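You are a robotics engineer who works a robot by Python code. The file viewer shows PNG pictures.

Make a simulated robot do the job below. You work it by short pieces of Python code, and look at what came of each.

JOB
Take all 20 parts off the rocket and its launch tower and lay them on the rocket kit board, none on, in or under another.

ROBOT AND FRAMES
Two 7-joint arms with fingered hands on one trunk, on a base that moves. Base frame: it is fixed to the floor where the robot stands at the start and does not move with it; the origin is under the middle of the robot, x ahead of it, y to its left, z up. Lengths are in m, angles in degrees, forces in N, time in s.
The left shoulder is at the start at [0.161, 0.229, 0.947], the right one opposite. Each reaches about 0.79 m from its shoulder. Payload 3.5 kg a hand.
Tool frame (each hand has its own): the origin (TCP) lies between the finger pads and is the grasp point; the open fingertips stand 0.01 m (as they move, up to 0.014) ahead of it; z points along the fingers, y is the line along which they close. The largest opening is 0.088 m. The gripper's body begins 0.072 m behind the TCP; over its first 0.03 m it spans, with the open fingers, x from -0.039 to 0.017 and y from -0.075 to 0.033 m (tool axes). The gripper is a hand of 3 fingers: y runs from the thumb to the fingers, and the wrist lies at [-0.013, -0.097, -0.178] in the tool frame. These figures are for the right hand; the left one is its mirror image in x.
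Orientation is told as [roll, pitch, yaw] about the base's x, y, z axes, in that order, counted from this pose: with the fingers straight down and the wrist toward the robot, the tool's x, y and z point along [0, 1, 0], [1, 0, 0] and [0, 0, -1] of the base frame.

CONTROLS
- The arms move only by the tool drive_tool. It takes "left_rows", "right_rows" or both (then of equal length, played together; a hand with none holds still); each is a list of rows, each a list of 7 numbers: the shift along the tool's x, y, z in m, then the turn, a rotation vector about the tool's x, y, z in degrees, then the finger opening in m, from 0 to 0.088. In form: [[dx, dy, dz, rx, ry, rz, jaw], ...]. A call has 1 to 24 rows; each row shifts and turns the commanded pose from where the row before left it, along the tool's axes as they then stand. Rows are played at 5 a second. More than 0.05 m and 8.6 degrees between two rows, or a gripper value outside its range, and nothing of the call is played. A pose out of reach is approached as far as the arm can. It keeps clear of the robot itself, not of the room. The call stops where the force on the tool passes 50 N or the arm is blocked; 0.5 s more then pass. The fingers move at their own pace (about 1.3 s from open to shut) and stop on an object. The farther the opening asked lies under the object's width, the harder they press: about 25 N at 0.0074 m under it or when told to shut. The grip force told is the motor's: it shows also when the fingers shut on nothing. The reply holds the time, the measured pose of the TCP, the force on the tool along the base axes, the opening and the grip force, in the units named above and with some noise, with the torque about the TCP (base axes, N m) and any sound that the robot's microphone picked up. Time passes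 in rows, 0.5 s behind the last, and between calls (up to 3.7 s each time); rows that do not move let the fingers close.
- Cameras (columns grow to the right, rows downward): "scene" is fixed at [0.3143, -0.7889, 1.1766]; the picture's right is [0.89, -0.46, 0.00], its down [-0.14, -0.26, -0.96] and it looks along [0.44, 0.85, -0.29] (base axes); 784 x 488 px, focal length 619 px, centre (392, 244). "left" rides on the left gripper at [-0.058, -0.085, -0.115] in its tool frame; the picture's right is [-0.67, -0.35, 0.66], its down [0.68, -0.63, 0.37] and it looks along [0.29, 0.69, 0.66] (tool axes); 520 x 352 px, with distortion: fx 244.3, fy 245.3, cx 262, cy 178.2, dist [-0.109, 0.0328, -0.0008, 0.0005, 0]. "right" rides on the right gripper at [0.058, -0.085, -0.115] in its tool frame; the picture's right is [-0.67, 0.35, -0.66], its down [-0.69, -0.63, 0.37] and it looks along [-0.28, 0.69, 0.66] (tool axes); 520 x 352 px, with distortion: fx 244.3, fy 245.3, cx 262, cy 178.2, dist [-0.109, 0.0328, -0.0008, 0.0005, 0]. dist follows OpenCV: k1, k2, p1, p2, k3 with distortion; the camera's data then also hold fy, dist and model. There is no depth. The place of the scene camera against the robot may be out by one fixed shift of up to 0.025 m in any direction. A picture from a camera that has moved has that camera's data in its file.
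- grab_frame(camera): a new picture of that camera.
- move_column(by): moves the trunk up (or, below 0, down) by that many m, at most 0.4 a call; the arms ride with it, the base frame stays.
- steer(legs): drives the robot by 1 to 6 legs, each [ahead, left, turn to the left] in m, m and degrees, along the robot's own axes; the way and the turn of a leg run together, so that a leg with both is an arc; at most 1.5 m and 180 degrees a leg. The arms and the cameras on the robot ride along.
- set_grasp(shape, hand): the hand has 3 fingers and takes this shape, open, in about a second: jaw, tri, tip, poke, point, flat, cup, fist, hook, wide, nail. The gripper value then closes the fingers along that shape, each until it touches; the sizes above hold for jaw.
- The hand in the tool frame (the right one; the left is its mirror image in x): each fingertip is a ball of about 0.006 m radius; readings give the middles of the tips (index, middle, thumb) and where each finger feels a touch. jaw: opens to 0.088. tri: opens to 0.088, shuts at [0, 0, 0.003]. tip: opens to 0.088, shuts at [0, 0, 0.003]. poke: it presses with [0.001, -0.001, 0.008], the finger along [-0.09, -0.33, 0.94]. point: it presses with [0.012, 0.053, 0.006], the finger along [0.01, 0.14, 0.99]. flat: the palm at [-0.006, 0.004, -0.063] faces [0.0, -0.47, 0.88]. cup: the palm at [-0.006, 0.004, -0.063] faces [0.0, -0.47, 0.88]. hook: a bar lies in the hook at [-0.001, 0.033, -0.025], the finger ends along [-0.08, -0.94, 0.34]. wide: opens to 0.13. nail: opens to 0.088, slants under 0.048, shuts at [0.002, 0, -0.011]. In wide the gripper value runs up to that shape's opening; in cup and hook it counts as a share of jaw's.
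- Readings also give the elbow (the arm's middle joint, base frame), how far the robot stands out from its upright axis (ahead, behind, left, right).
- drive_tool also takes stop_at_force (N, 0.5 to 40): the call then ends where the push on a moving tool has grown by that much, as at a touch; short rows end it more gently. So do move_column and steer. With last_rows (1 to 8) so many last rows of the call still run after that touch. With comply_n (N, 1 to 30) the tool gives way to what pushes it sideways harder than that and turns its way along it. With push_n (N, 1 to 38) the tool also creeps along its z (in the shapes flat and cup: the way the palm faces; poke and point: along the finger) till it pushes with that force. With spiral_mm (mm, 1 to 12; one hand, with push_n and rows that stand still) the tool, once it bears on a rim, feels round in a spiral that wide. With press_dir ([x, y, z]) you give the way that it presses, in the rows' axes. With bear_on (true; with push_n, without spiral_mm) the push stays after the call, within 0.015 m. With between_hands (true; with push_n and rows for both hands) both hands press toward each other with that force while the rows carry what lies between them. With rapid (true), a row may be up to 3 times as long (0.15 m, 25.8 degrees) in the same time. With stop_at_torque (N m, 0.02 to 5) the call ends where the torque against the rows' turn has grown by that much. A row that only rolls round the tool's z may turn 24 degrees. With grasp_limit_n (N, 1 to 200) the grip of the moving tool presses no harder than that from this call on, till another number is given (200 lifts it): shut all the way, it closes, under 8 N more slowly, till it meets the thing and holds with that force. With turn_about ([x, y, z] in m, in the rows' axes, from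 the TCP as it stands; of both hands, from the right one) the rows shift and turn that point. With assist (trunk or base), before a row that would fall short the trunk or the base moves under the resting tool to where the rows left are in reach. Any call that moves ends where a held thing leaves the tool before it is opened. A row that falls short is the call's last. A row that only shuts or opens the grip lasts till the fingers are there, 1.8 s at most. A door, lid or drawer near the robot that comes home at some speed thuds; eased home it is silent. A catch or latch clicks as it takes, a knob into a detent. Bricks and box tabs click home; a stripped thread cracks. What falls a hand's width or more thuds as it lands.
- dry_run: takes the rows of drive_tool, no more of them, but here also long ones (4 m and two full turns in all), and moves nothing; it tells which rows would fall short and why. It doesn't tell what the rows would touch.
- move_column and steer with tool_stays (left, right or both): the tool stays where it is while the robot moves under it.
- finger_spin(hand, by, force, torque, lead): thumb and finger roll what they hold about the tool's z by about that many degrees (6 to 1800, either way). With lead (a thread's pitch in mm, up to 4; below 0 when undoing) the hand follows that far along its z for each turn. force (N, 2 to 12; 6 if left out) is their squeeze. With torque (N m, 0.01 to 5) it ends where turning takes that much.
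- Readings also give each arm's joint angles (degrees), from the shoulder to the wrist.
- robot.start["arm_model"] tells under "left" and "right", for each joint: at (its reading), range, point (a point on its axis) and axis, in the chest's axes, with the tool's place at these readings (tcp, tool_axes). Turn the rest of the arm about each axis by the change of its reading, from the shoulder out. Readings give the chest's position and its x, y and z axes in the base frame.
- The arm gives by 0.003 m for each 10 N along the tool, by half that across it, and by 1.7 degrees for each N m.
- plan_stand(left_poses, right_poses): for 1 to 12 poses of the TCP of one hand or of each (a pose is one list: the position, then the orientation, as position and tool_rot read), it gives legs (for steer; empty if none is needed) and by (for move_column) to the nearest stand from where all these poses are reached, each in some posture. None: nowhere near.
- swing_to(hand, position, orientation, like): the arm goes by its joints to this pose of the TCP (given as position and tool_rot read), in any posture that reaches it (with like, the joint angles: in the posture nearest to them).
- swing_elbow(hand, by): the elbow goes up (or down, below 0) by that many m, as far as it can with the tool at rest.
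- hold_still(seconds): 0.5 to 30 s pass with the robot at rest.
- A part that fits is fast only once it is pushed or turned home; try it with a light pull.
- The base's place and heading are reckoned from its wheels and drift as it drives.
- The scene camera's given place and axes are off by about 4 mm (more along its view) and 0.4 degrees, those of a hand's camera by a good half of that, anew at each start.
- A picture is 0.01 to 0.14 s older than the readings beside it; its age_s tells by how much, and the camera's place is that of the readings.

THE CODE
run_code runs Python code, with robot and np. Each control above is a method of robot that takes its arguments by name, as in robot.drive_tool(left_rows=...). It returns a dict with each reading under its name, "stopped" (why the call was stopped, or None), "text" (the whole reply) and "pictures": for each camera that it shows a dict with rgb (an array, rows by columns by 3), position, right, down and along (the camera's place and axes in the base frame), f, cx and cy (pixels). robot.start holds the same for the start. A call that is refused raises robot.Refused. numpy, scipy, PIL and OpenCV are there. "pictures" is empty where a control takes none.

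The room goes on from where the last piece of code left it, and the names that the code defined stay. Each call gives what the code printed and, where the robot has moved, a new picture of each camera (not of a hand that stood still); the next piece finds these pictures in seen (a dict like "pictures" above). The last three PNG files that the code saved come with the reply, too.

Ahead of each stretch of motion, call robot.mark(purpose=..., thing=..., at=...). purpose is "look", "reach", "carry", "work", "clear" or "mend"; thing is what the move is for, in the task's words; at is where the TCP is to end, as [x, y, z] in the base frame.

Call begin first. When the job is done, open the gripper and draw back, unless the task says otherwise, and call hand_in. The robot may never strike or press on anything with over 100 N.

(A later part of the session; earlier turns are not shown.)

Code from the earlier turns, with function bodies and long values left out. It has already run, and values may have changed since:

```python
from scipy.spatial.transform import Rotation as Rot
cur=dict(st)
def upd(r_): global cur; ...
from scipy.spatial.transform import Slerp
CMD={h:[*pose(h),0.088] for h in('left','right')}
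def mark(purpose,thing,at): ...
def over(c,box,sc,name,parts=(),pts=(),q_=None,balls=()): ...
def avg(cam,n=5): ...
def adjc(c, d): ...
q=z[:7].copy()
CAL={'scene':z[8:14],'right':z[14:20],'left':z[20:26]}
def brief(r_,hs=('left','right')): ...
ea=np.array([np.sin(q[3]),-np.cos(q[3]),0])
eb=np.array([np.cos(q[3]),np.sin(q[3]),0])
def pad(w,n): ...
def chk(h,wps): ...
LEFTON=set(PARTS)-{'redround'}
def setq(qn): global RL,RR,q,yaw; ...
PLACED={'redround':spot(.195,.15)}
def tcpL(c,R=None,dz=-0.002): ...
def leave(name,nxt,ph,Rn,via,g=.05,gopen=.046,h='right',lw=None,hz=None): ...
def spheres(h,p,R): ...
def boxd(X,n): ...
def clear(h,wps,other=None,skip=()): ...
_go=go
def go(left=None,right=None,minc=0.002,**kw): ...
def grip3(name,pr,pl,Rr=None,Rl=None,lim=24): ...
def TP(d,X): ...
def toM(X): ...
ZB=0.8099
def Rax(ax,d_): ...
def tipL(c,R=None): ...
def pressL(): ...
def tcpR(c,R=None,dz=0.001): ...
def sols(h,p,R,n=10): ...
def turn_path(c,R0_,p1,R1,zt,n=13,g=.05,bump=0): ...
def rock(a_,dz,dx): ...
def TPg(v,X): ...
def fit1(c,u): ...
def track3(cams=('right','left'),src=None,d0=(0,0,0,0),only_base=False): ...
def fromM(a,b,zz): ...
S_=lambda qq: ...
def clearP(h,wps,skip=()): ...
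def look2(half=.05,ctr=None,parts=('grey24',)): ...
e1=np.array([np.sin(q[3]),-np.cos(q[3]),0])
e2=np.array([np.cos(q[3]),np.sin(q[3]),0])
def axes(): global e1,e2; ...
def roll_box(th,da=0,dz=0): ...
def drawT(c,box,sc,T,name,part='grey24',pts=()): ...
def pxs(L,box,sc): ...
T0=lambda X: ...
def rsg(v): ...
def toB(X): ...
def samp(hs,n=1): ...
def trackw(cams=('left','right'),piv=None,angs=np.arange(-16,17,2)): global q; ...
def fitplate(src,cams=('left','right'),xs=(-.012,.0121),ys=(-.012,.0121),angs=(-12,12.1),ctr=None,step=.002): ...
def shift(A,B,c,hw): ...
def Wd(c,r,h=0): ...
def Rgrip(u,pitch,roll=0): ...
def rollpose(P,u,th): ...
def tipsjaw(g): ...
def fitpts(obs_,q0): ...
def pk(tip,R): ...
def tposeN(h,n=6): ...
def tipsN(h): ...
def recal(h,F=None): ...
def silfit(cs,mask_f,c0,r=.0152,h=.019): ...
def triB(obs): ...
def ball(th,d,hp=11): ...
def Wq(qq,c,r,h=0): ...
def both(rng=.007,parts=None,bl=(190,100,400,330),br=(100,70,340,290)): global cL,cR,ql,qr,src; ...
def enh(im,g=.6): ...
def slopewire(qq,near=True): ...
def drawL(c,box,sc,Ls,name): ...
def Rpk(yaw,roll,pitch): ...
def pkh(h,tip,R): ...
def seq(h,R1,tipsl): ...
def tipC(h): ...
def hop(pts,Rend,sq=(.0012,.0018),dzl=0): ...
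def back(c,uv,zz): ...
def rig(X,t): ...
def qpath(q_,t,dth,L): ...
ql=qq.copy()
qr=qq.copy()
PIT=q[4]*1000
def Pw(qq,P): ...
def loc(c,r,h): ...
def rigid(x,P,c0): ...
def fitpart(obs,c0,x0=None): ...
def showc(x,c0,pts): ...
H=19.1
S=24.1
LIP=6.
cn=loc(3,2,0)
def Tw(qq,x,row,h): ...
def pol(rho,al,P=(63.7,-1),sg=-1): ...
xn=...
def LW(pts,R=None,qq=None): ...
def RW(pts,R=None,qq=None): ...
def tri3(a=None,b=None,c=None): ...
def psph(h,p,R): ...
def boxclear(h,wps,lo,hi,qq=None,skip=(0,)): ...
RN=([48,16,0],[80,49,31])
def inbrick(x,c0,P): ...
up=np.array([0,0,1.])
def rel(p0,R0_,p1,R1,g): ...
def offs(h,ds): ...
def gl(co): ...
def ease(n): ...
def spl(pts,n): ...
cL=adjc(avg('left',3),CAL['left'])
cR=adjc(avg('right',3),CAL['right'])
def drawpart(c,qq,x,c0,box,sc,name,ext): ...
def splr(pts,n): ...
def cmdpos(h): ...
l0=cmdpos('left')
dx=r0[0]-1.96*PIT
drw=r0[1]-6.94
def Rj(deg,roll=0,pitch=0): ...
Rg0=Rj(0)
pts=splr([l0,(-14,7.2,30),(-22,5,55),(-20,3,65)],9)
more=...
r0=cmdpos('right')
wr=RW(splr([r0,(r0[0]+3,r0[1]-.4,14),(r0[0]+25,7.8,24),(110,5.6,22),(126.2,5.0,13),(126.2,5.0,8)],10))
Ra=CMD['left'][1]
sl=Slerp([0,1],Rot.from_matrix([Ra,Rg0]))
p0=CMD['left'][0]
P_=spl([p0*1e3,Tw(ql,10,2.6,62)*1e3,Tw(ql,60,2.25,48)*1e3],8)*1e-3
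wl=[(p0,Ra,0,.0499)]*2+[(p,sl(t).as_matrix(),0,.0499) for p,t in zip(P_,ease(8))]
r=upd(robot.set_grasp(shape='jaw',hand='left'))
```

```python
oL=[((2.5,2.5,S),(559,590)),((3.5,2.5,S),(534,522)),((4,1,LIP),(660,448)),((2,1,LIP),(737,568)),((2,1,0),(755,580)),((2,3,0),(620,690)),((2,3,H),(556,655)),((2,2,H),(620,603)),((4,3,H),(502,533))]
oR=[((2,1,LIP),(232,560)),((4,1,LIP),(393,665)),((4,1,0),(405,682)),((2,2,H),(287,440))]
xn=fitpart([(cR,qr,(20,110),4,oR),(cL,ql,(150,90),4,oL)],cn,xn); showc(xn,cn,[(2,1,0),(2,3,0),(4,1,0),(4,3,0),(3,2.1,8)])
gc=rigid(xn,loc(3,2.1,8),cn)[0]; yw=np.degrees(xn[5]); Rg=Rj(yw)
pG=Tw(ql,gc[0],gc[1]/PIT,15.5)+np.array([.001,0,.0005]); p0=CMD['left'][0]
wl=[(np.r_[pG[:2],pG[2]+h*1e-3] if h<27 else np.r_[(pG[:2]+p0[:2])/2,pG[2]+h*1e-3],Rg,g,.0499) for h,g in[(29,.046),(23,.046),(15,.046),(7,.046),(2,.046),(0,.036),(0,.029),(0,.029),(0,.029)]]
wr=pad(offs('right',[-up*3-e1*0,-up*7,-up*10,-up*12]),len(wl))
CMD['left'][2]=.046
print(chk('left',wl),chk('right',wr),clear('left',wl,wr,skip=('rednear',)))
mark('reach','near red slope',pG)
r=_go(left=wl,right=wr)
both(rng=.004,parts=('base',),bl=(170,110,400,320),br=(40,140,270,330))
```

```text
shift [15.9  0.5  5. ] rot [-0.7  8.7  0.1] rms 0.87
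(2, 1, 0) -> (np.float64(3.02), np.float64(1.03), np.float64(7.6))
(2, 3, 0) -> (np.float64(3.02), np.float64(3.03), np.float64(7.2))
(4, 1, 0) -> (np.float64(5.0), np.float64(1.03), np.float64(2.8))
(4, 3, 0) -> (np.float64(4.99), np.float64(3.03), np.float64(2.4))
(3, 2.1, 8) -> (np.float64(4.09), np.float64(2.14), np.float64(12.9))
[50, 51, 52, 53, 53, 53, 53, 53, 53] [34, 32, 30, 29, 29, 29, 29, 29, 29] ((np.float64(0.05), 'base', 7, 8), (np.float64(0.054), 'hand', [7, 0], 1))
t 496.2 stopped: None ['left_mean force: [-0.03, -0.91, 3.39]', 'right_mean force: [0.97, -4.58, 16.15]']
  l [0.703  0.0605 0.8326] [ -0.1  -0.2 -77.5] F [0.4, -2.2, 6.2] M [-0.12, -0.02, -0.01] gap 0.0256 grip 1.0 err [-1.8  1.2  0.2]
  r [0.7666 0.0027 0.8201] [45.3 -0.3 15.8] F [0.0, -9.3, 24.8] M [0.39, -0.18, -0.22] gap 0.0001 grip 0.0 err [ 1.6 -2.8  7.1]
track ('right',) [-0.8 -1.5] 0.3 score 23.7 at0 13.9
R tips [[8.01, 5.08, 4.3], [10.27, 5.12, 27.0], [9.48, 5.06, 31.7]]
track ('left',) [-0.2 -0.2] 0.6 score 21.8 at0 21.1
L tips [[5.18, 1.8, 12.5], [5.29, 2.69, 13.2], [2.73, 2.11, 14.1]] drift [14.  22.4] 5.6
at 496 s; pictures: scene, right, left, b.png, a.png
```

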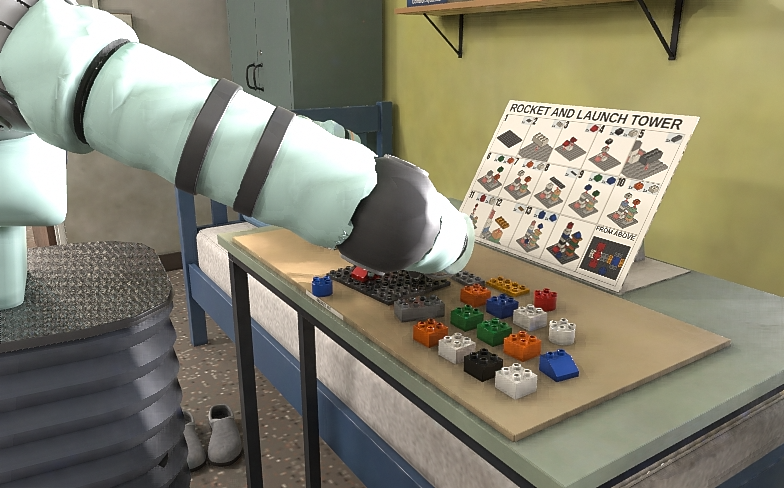

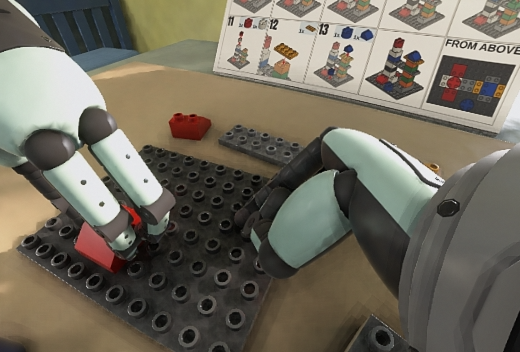

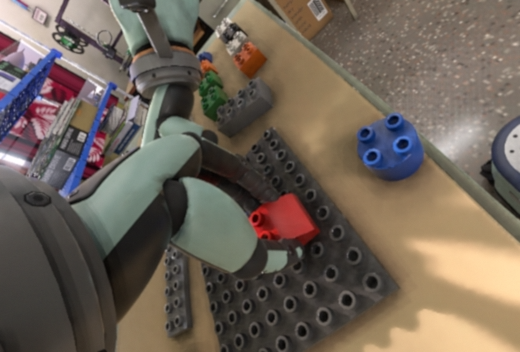

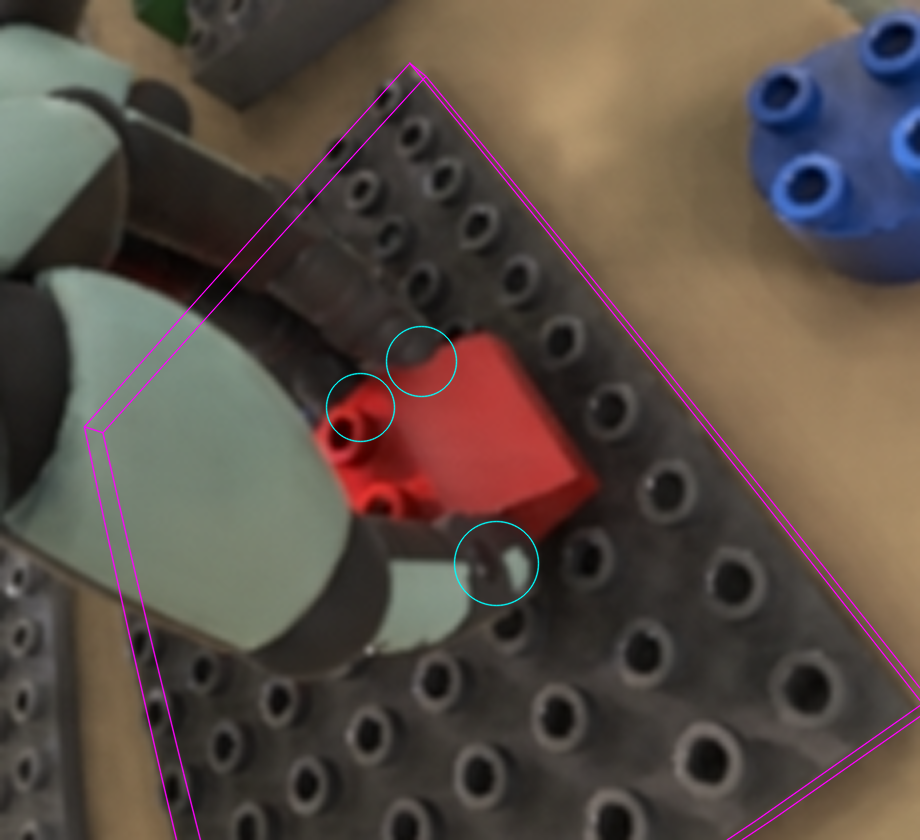

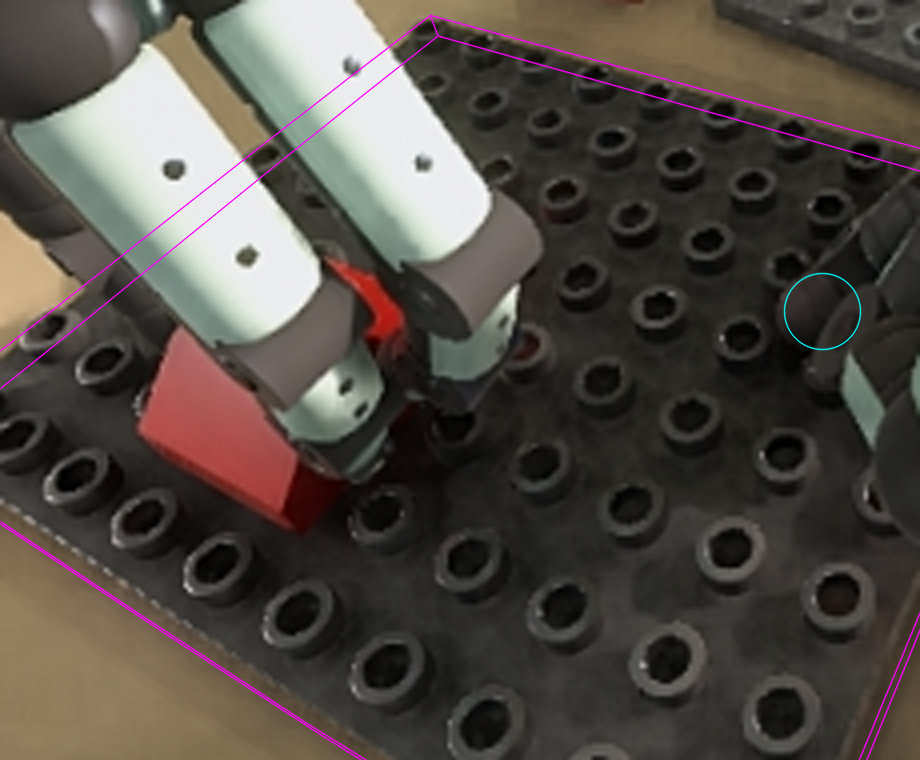

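```python
over(cL,(240,180,330,260),11,'/tmp/b.png'); over(cR,(65,190,155,285),10,'/tmp/a.png')
oL=[((2.5,2.5,S),(383,505)),((3.5,2.5,S),(342,430)),((4,1,LIP),(488,333)),((2,1,LIP),(577,473)),((2,1,0),(600,487))]
oR=[((2,1,LIP),(137,428)),((4,1,LIP),(283,513)),((4,1,0),(302,533))]
xn=fitpart([(cR,qr,(40,140),4,oR),(cL,ql,(170,110),4,oL)],cn,xn); showc(xn,cn,[(2,1,0),(2,3,0),(4,1,0),(4,3,0)])
print([inbrick(xn,cn,loc(*t)).round(2) for t in toB(tipsN('left'))])
```

```text
shift [15.5  1.6  4.5] rot [ 3.3 -1.5  0.3] rms 1.12
(2, 1, 0) -> (np.float64(2.99), np.float64(1.1), np.float64(3.1))
(2, 3, 0) -> (np.float64(2.98), np.float64(3.09), np.float64(4.9))
(4, 1, 0) -> (np.float64(4.99), np.float64(1.11), np.float64(4.0))
(4, 3, 0) -> (np.float64(4.98), np.float64(3.1), np.float64(5.8))
[array([4.21, 1.72, 7.8 ]), array([4.32, 2.61, 7.63]), array([ 1.76,  2.05, 10.15])]
at 496 s; pictures: b.png, a.png
```

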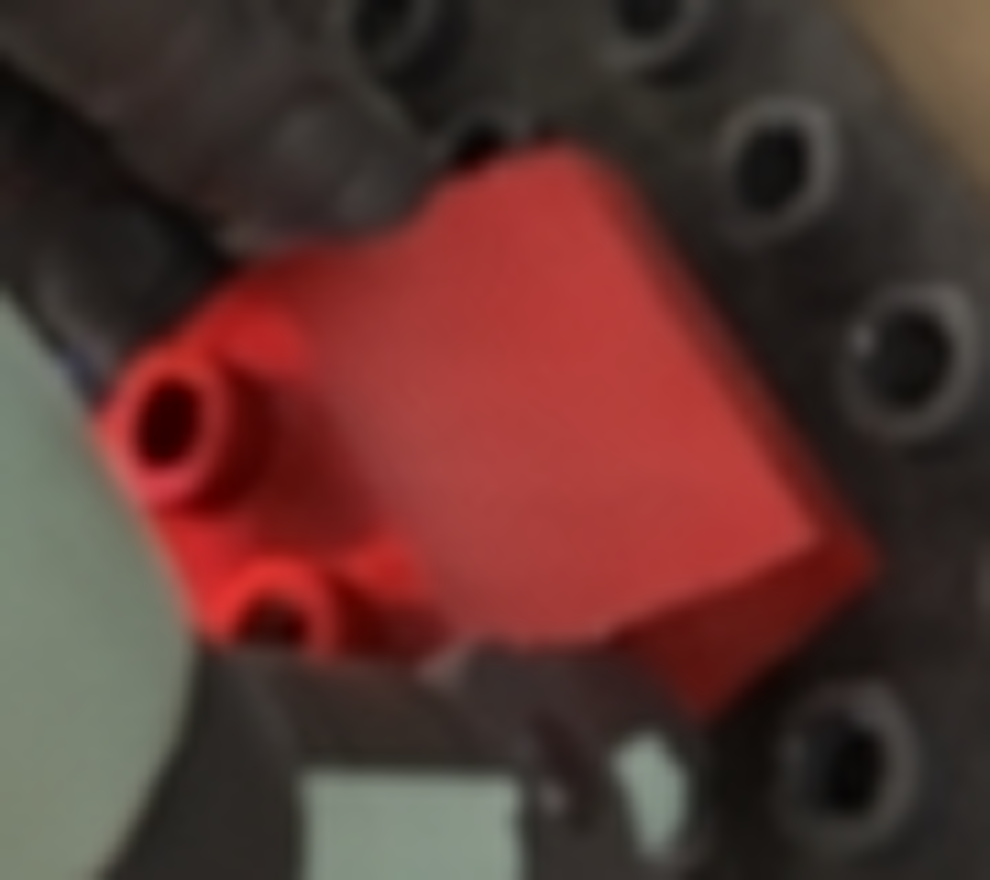

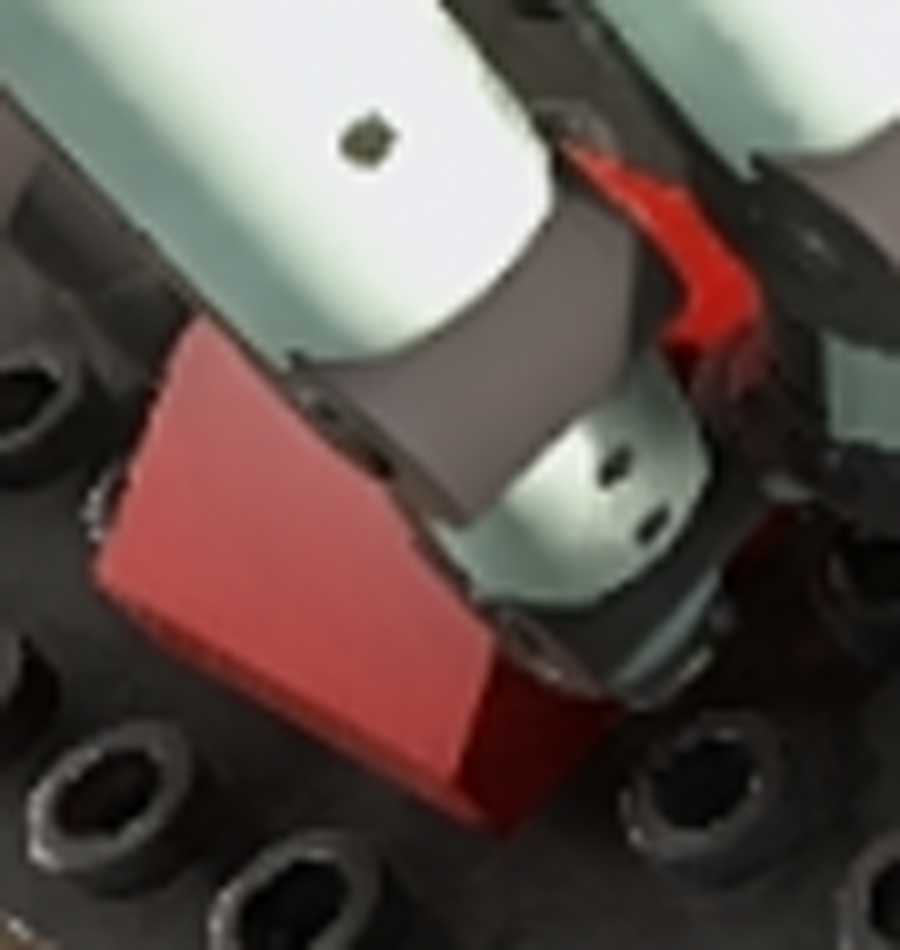

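```python
p0=CMD['left'][0].copy(); hd=-e1*np.cos(np.radians(22))+e2*np.sin(np.radians(22))
wl=[(p0+(hd*s+up*h+e2*f)*1e-3,Rj(a),.029,.0499) for s,h,f,a in[(0,1.5,1,-4),(1,1.5,1.5,-12),(4,.5,1.5,-19),(10,0,1.5,-22),(17,0,1.5,-22),(21,0,1.5,-22)]]
print(chk('left',wl),clear('left',wl,skip=('rednear',)))
mark('carry','near red slope',wl[-1][0])
r=_go(left=wl,rstep=8.5)
both(rng=.004,parts=('base',),bl=(170,110,400,320),br=(20,110,250,300))
```

```text
[55, 55, 54, 54, 53, 53] ((np.float64(0.05), 'base', 7, 5), (np.float64(0.059), 'hand', [7, 0], 0))
t 497.9 stopped: None []
  l [0.7078 0.0801 0.8326] [  0.2  -0.  -99.1] F [0.0, -2.1, 3.2] M [-0.07, 0.03, 0.04] gap 0.0265 grip 0.8 err [-1.7 -0.3  0.2]
  r [0.7665 0.0027 0.8201] [45.3 -0.3 15.8] F [0.3, -8.5, 23.5] M [0.45, -0.13, -0.2] gap 0.0001 grip 0.0 err [ 1.6 -2.8  7.1]
track ('right',) [ 5.9 -0.9] -7.77 score 25.3 at0 4.6
R tips [[7.75, 5.11, 4.2], [9.97, 5.46, 26.9], [9.2, 5.29, 31.7]]
track ('left',) [5.1 2.5] -4.49 score 6.3 at0 2.7
L tips [[4.23, 1.51, 12.3], [4.4, 2.36, 13.1], [1.89, 2.57, 13.7]] drift [19.1 24.9] 1.1
at 498 s; pictures: scene, left, b.png, a.png
```

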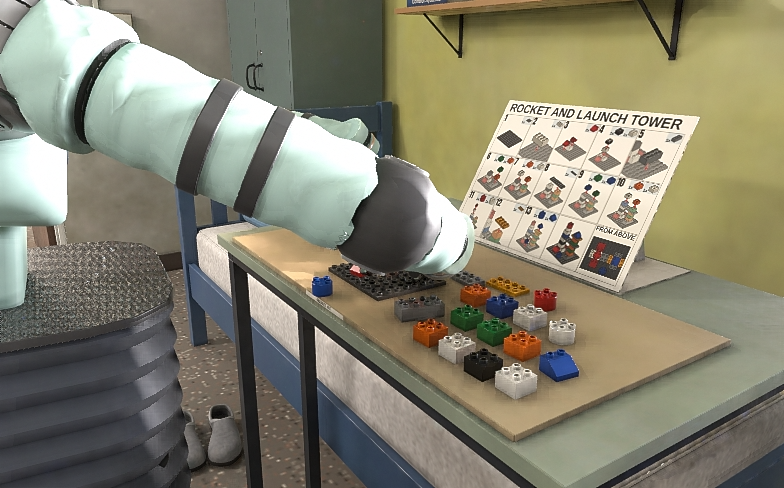

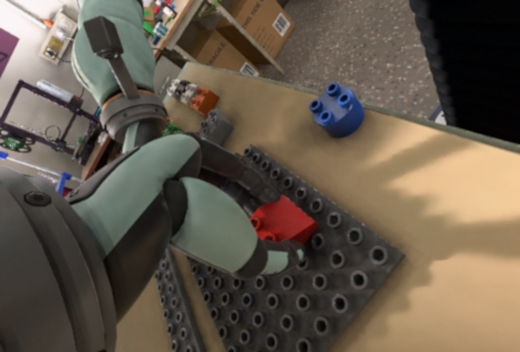

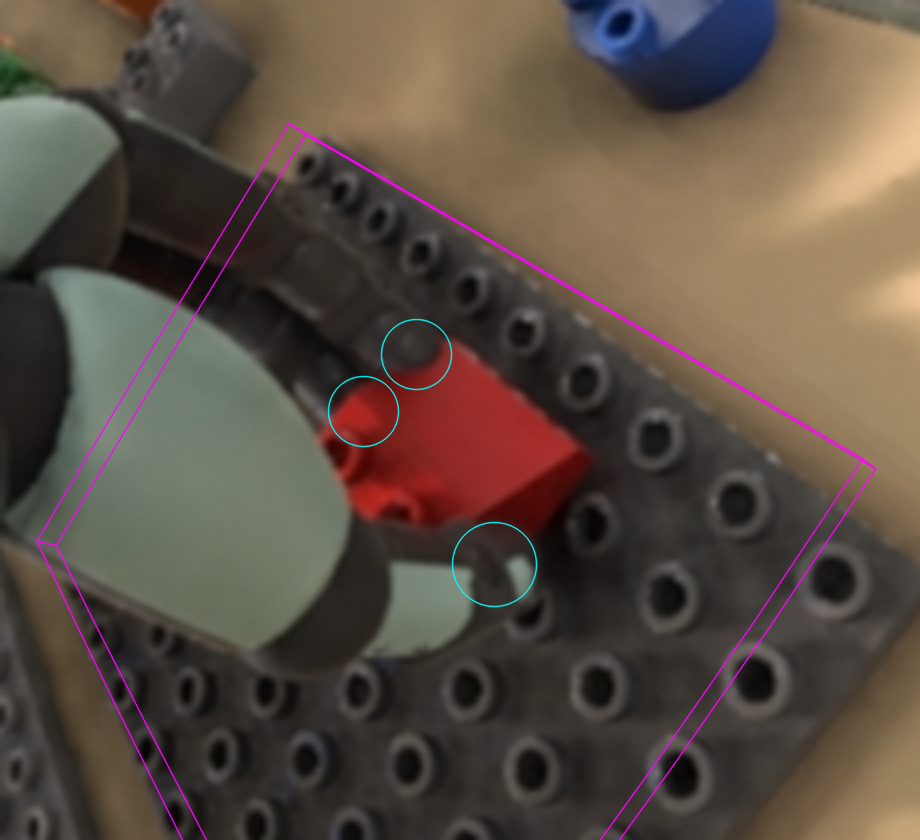

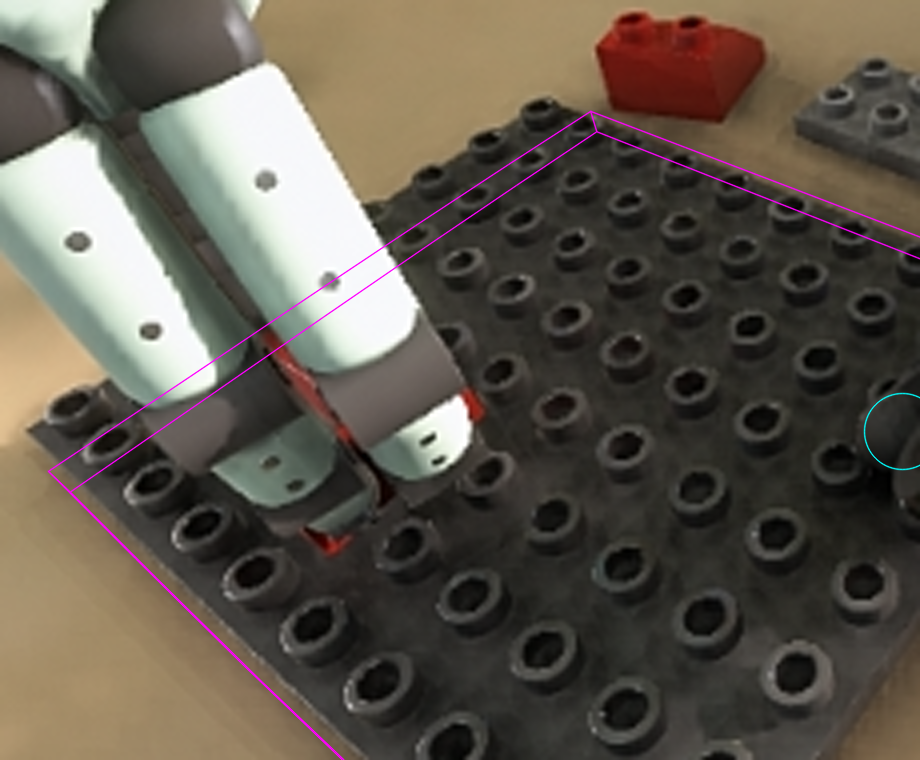

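```python
setq(qr);axes(); qr[:3]-=e1*q[4]; ql=qr.copy()
both(rng=.005,parts=('base',),bl=(190,120,420,340),br=(20,110,330,340))
over(cL,(240,180,330,260),11,'/tmp/c.png');
```

```text
track ('right',) [-0.  -0.1] -0.02 score 26.9 at0 26.9
R tips [[8.74, 5.11, 4.2], [10.97, 5.47, 26.9], [10.19, 5.29, 31.7]]
track ('left',) [-0.3  4.6] 0.12 score 22.1 at0 0.4
L tips [[5.14, 1.36, 12.3], [5.26, 2.22, 13.1], [2.74, 2.29, 13.7]] drift [19.8 37.1] -2.1
at 498 s; pictures: b.png, a.png, c.png
```

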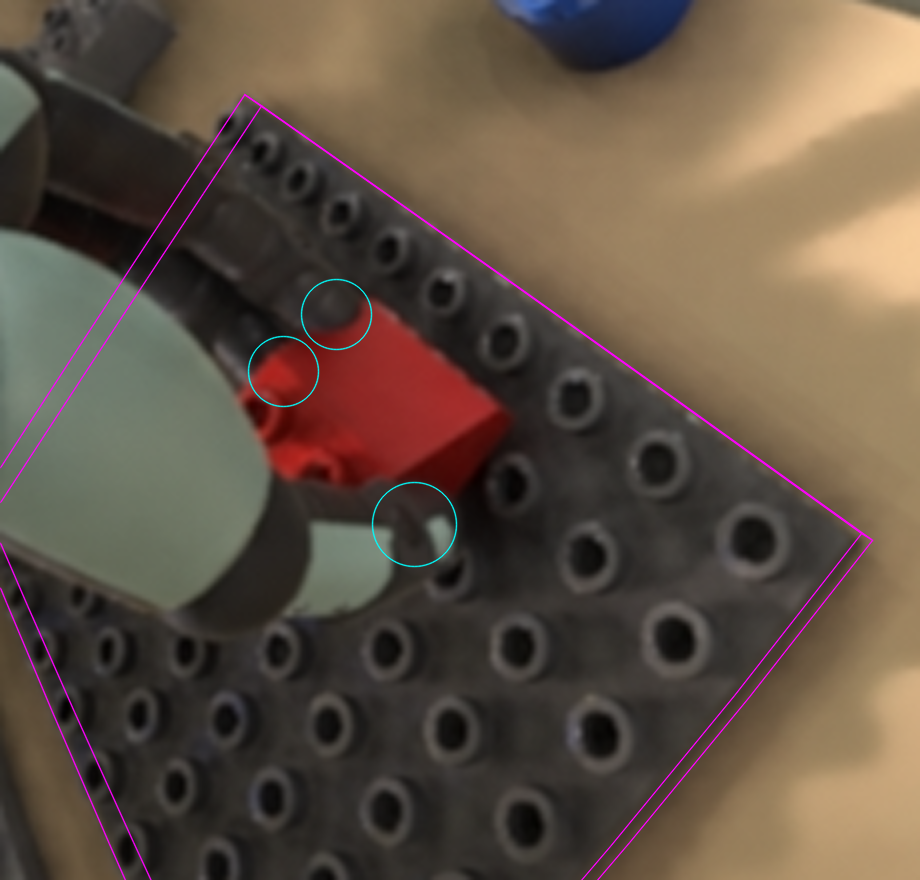

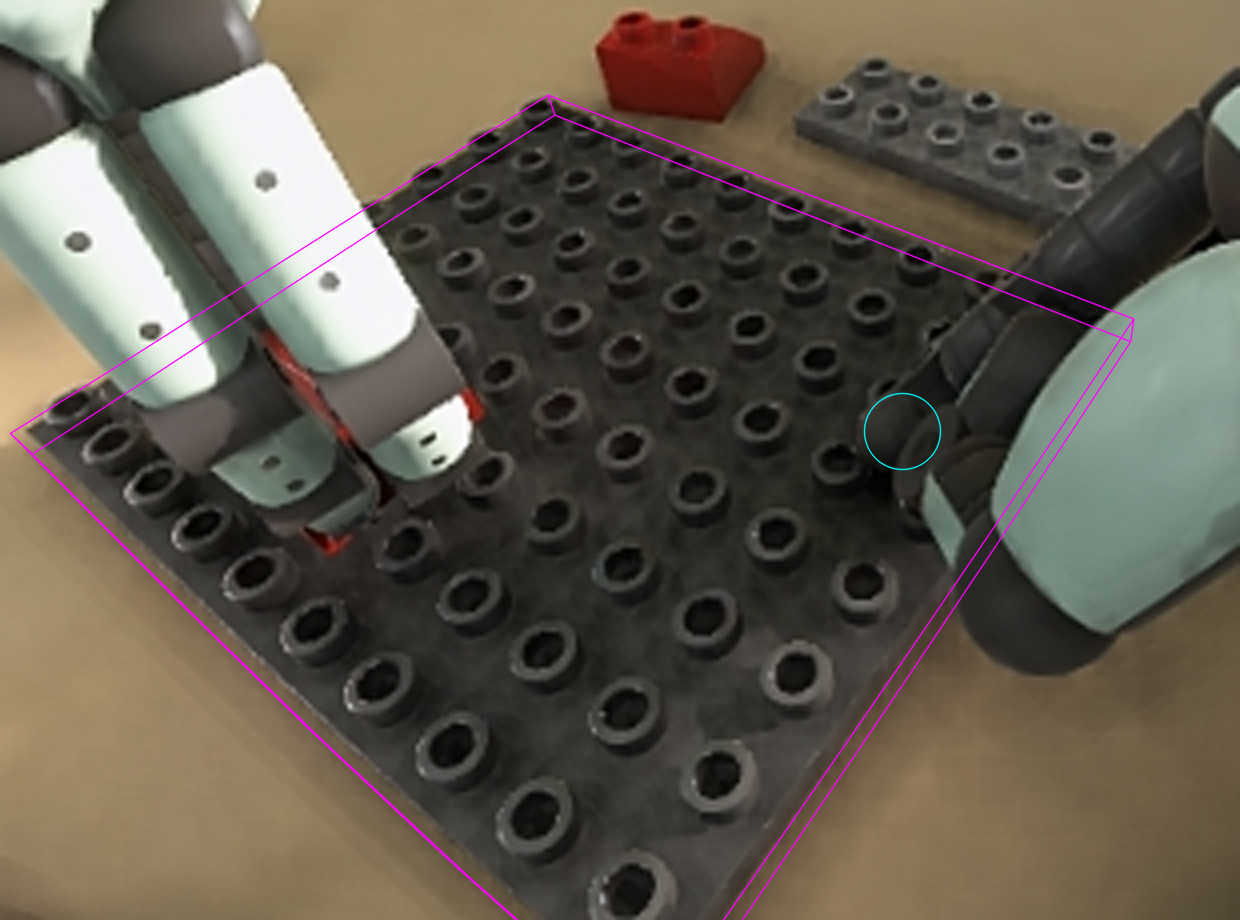

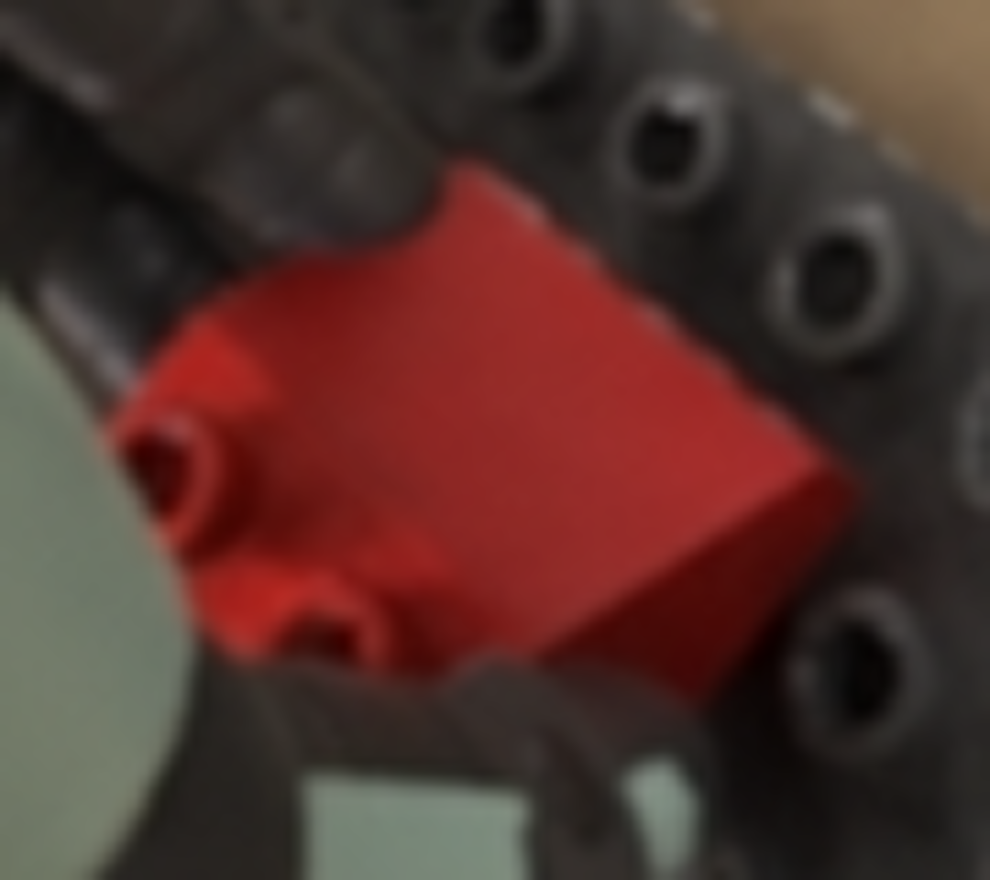

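```python
def clearP2(h,wps,skip=()):
    best=(9,)
    for i,w in enumerate(wps):
        X,r_=psph(h,w[0],w[1])
        for n,S_ in PLACED.items():
            if n in skip: continue
            ha,hb,hh={'bridge':(.064,.016,.011),'yellow':(.032,.016,.011),'grey24':(.016,.032,.024),'white24':(.032,.016,.024)}.get(n,(.016,.016,.024))
            D=X-np.r_[S_[:2],ZB]; d=np.linalg.norm(np.maximum(np.c_[np.abs(D@ea)-ha,np.abs(D@eb)-hb,D[:,2]-hh],0),axis=1)-r_
            if d.min()<best[0]: best=(float(round(d.min(),3)),n,int(d.argmin()),i)
    return best
setq(ql);axes()
D=np.array([-13,-33,0.]); p0=CMD['left'][0].copy(); Ra=CMD['left'][1]; sl=Slerp([0,1],Rot.from_matrix([Ra,Rj(3)]))
ts=[0,0,0,.06,.22,.45,.7,.9,1,1]
wl=[(p0+D*t*1e-3,sl(t).as_matrix(),.029,.0499) for t in ts]
wr=offs('right',[up*h+D*t*.75 for h,t in zip([6,13,20,26,29,30,30,30,30,30],ts)])
print(chk('left',wl),chk('right',wr),clear('left',wl,wr,skip=('rednear',)),clearP2('right',wr),clearP('left',wl))
mark('mend','base plate, back to its place',wl[-1][0])
r=_go(left=wl,right=wr,rstep=8.5)
qt=ql.copy(); qt[:2]+=D[:2]*1e-3*.93; qt[3]+=np.radians(3); setq(qt); axes(); src={k:avg(k,3) for k in('left','right')}
qq=fitplate(src,xs=(-.008,.0081),ys=(-.008,.0081),angs=(-9,12.1)); ql=qq.copy(); qr=qq.copy()
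both(rng=.005,parts=('base',),bl=(170,110,420,340),br=(20,110,330,340))
```

```text
[51, 53, 53, 54, 55, 56, 56, 55, 54, 54] [32, 35, 39, 43, 45, 46, 45, 43, 42, 42] ((np.float64(0.05), 'base', 7, 9), (np.float64(0.075), 'hand', [7, 6], 8)) (0.026, 'orange2', 11, 0) (np.float64(0.065), 'blueround', 7, 9)
t 500.1 stopped: None []
  l [0.6945 0.0463 0.8308] [  0.4  -0.1 -81.8] F [0.1, 0.4, 0.2] M [-0.02, -0.04, 0.0] gap 0.027 grip 0.3 err [-2.  -1.1 -1.6]
  r [ 0.7573 -0.0181  0.8453] [45.1 -0.1 16. ] F [0.4, 0.8, 0.3] M [-0.02, -0.03, -0.01] gap 0.0001 grip 0.1 err [2.1 1.1 2.3]
[(np.float32(30.0), 8, 2, np.float64(0.0)), (np.float32(28.6), 8, 2, np.float64(-1.5)), (np.float32(27.7), 6, 2, np.float64(0.0)), (np.float32(26.2), -8, 0, np.float64(0.0)), (np.float32(23.7), -8, 0, np.float64(-1.5))]
track ('right',) [ 0.4 -0.5] -0.51 score 30.9 at0 28.8
R tips [[8.45, 4.62, 28.8], [10.74, 4.9, 52.3], [9.96, 4.76, 57.0]]
track ('left',) [-3.3  0.5] -0.39 score 20.4 at0 1.7
L tips [[5.43, 1.32, 10.5], [5.37, 2.18, 11.4], [2.73, 1.63, 10.6]] drift [12.4  9. ] 0.5
at 500 s; pictures: scene, right, left, b.png, a.png
```

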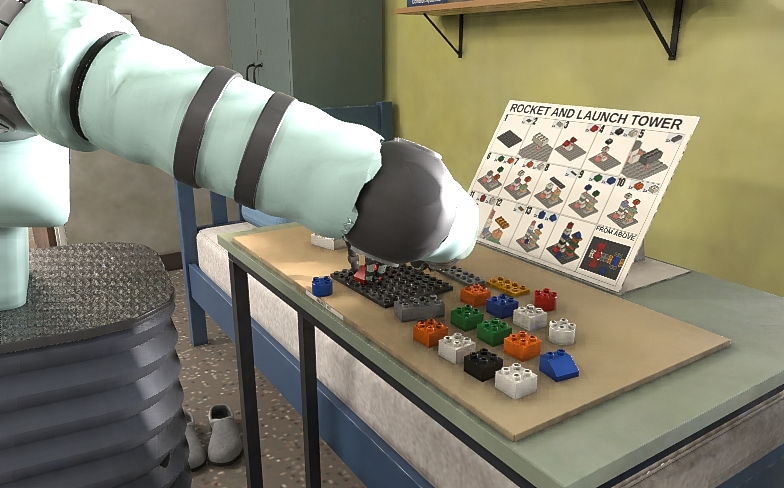

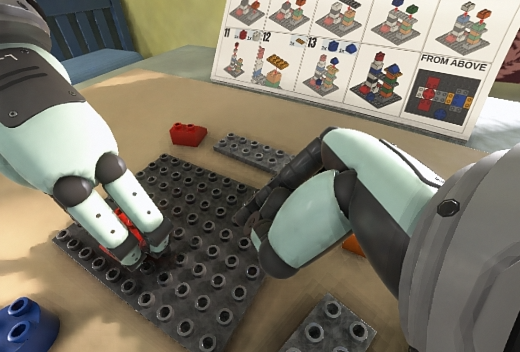

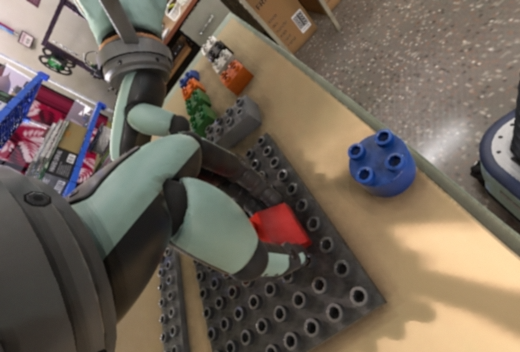

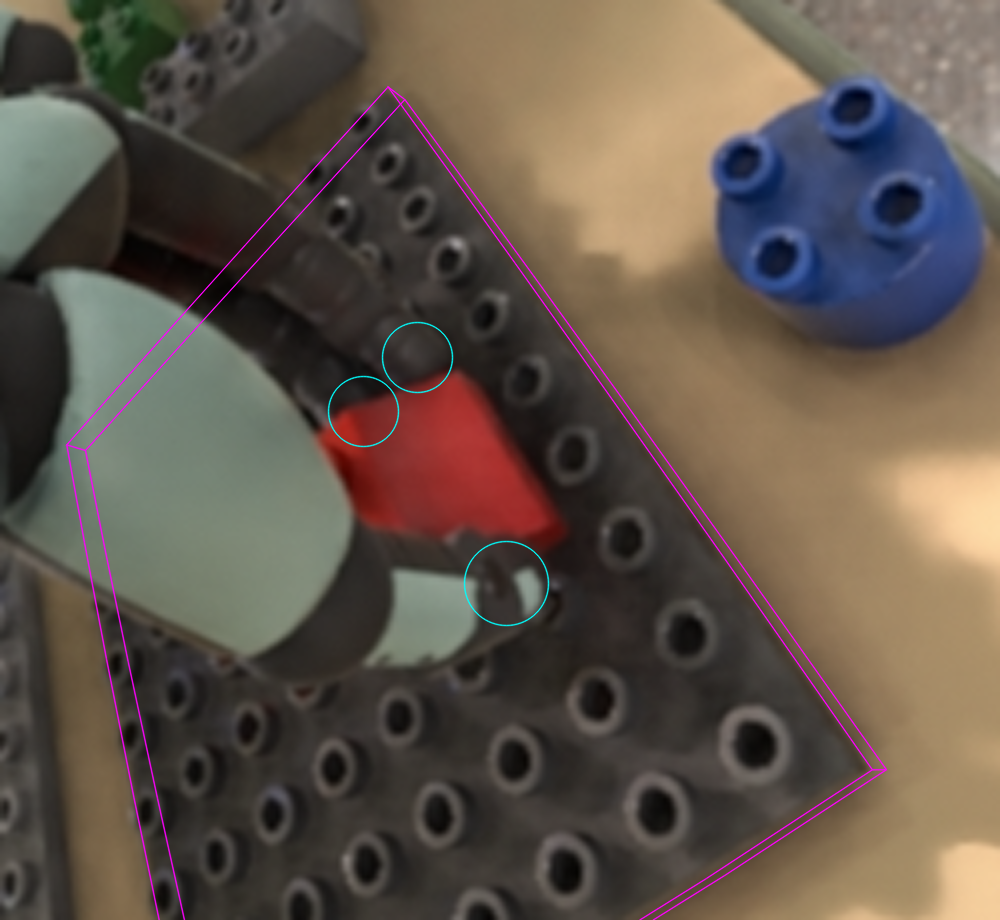

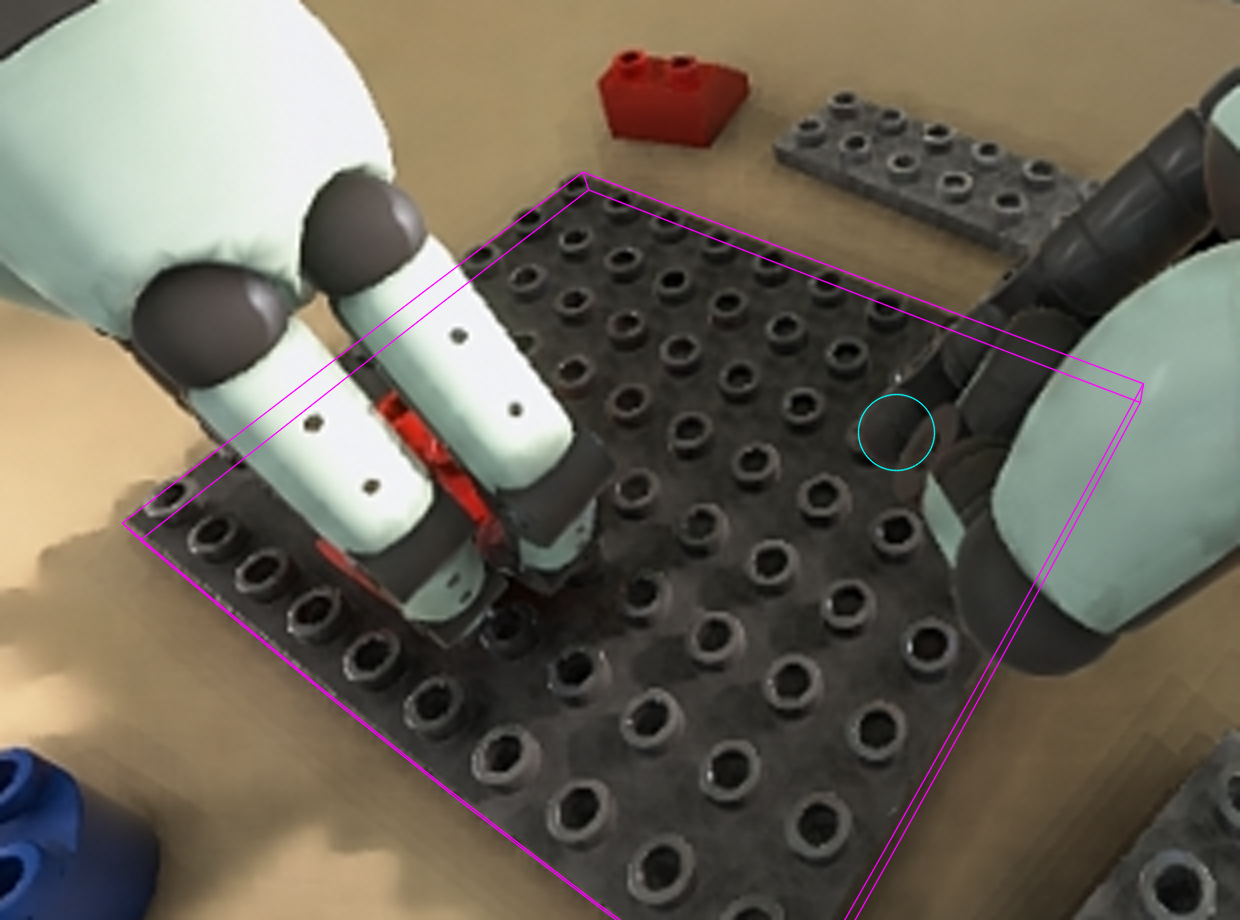

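```python
print(cur['left_fingertips'],cur.get('left_touch'))
samp('left',2)
print(cur['text'])
cL=adjc(avg('left',3),CAL['left']); over(cL,(240,180,330,260),11,'/tmp/c.png')
cS=adjc(avg('scene',4),CAL['scene']); over(cS,(325,240,405,300),12,'/tmp/b.png',parts=('base',),q_=ql,balls=list(tipsN('left')));
```

```text
[[-0.0047, 0.0205, 0.0039], [0.0089, 0.0196, 0.0031], [0.0004, -0.0221, 0.0037]] [[0.0026, 0.0016, 0.0082], None, None]
500.6 l [-0.3, 0.2, 1.7] [0.09, 0.79, 0.87] 0.027 0.3 [[-4.7, 20.5, 3.9], [8.9, 19.6, 3.1], [0.4, -22.1, 3.7]] None
501.1 l [-0.2, 0.8, 0.0] [-0.45, 0.42, 1.26] 0.027 0.9 [[-4.7, 20.5, 3.9], [8.9, 19.6, 3.1], [0.4, -22.1, 3.7]] None
time: 501.1
left_position: [0.6956, 0.0475, 0.8307]
left_tool_rot: [0.3, -0.1, -81.8]
left_force: [-0.2, 0.8, 0.0]
left_mean force: [-0.45, 0.42, 1.26]
left_moment: [0.01, 0.01, -0.01]
left_finger_gap: 0.027
left_grasp_force: 0.9
left_shape: jaw
left_fingertips: [[-0.0047, 0.0205, 0.0039], [0.0089, 0.0196, 0.0031], [0.0004, -0.0221, 0.0037]]
left_joint angles: [68.7, 45.4, -73.5, 93.1, 103.5, -51.1, -15.0]
left_elbow: [0.5352, 0.3738, 1.079]
right_position: [0.7565, -0.0198, 0.8447]
right_tool_rot: [45.1, -0.2, 16.1]
right_force: [-0.1, 0.1, -0.6]
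right_mean force: [-0.16, 0.02, -0.09]
right_moment: [-0.03, 0.0, -0.03]
right_finger_gap: 0.0001
right_grasp_force: 0.1
right_shape: poke
right_fingertips: [[0.0021, -0.0021, 0.0022], [-0.0071, -0.0029, -0.0402], [0.0051, -0.0033, -0.0347]]
right_joint angles: [63.0, 45.7, -73.5, 87.3, -106.1, 20.6, -136.6]
right_elbow: [0.5218, -0.3872, 1.054]
trunk travel left (down, up): [-0.238, 0.217]
robot x, y, heading: [0.2174, 0.0002, 0.4]
stands out: [0.593, 0.236, 0.442, 0.452]
chest position: [0.2264, -0.0009, 1.1608]
chest axes: [[0.9916, 0.0029, -0.1292], [-0.0029, 1.0, 0.0], [0.1292, 0.0004, 0.9916]]
at 501 s; pictures: scene, c.png, b.png
```

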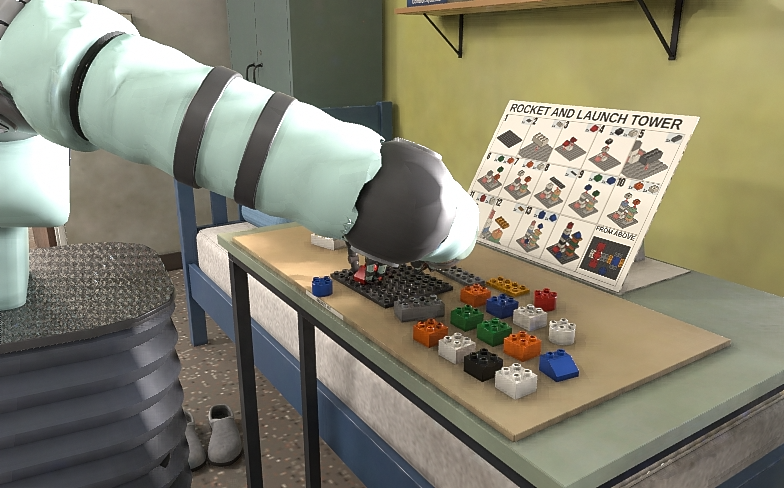

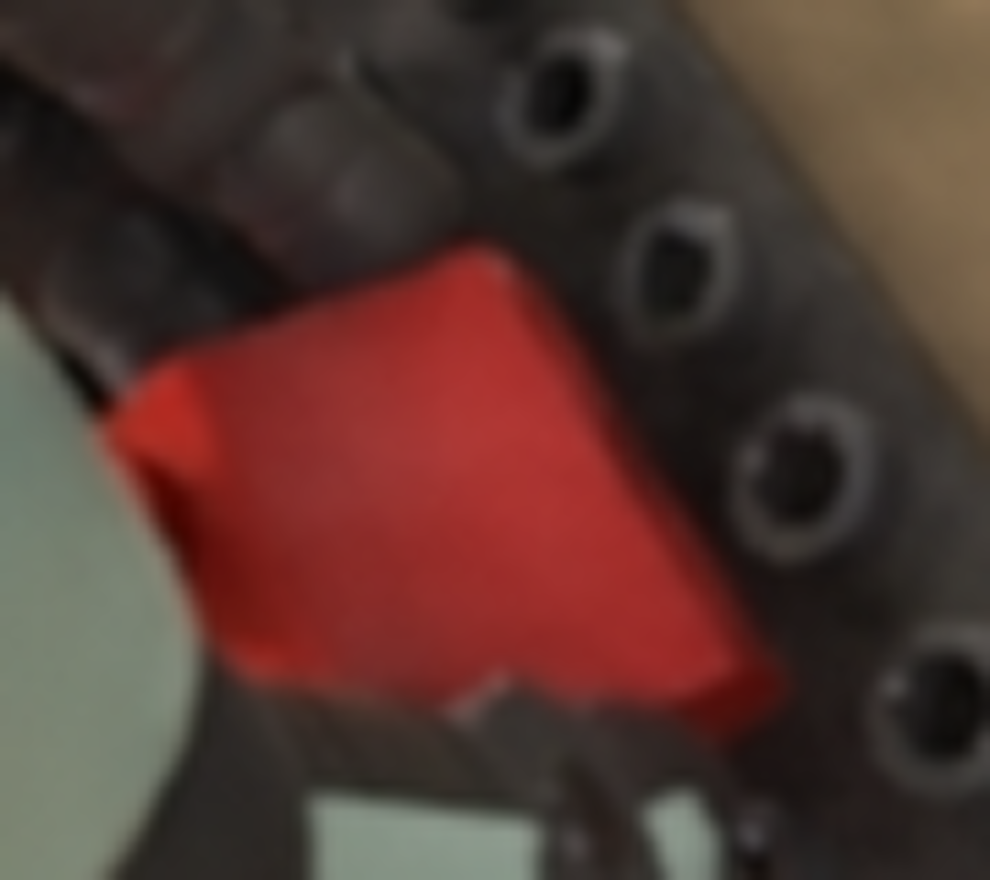

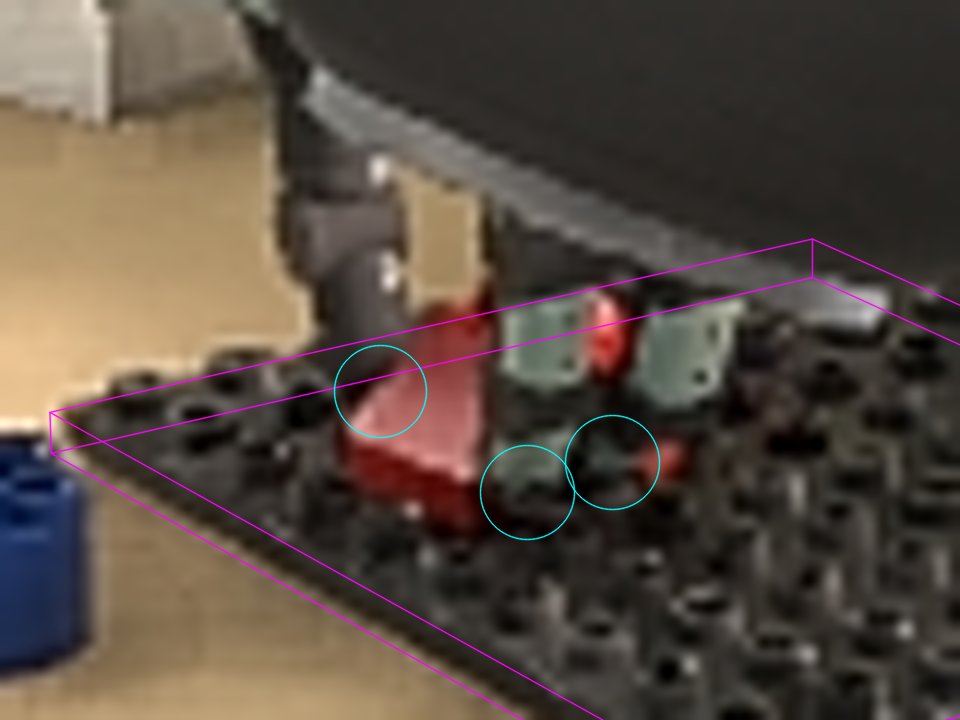

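```python
setq(ql);axes()
p0=CMD['left'][0].copy(); tp=toB(tipsN('left')); print(tp)
dd=e2*(2.17-tp[2,1])*PIT+e1*(4.0-(tp[:2,0].mean()+tp[2,0])/2)*PIT+up*.5; print(dd)
pG=p0+dd*1e-3; Rg=Rj(0)
wl=[(p0+up*.001,CMD['left'][1],.040,.0499),((p0+pG)/2+up*.001,Rg,.040,.0499),(pG,Rg,.040,.0499),(pG,Rg,.029,.0499),(pG,Rg,.029,.0499),(pG,Rg,.029,.0499)]
mark('reach','near red slope',pG)
r=_go(left=wl,rstep=8.5); print(toB(tipsN('left')))
wl=[(pG+(up*h-e1*s+e2*f)*1e-3,Rj(a),g,.0499) for h,s,f,a,g in[(11,0,0,-3,.029),(17,7,2,-22,.029),(17,9,3,-22,.046),(17,9,3,-22,.046)]]
print(chk('left',wl))
mark('work','near red slope, free it from the studs',wl[-1][0])
r=_go(left=wl,rstep=25,rapid=True)
both(rng=.007,parts=('base',),bl=(170,110,420,340),br=(20,110,330,340))
```

```text
[[ 5.43  1.32 10.1 ]
 [ 5.37  2.18 11.  ]
 [ 2.73  1.63 10.3 ]]
[8.29880719 2.17510494 0.5       ]
t 502.9 stopped: None ['left_mean force: [0.11, -0.19, 1.12]', 'right_mean force: [0.63, 0.1, -0.05]']
  l [0.7031 0.0507 0.8323] [  0.2   0.  -82.2] F [0.4, 0.3, 1.0] M [0.02, -0.01, 0.02] gap 0.0291 grip 0.0 err [-1.7  1.2 -0.6]
  r [ 0.7573 -0.0185  0.8451] [45.1 -0.1 16. ] F [0.2, -1.1, 0.1] M [-0.02, -0.01, -0.03] gap 0.0001 grip 0.0 err [2.1 0.7 2.1]
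[[ 5.22  1.85 12.6 ]
 [ 5.3   2.75 13.1 ]
 [ 2.6   2.19 12.7 ]]
[56, 50, 49, 49]
t 504.1 stopped: None []
  l [0.7066 0.0599 0.8474] [   0.     0.  -104.1] F [0.8, -0.1, 0.4] M [0.01, 0.02, -0.02] gap 0.0447 grip 0.0 err [ 0.   1.1 -2.6]
  r [ 0.7573 -0.0183  0.8452] [45.1 -0.1 16. ] F [0.2, -0.2, -0.7] M [0.01, -0.02, -0.01] gap 0.0001 grip 0.1 err [2.  0.9 2.2]
track ('right',) [-1.7  2.4] -0.66 score 33.7 at0 3.9
R tips [[8.63, 4.74, 28.7], [10.91, 5.05, 52.2], [10.13, 4.9, 56.9]]
track ('left',) [1.7 3.8] -0.29 score 22.6 at0 0.2
L tips [[5.12, 1.38, 27.5], [5.52, 2.18, 26.7], [1.84, 3.06, 28.9]] drift [14.  12.7] 0.2
at 504 s; pictures: scene, left, b.png, a.png
```

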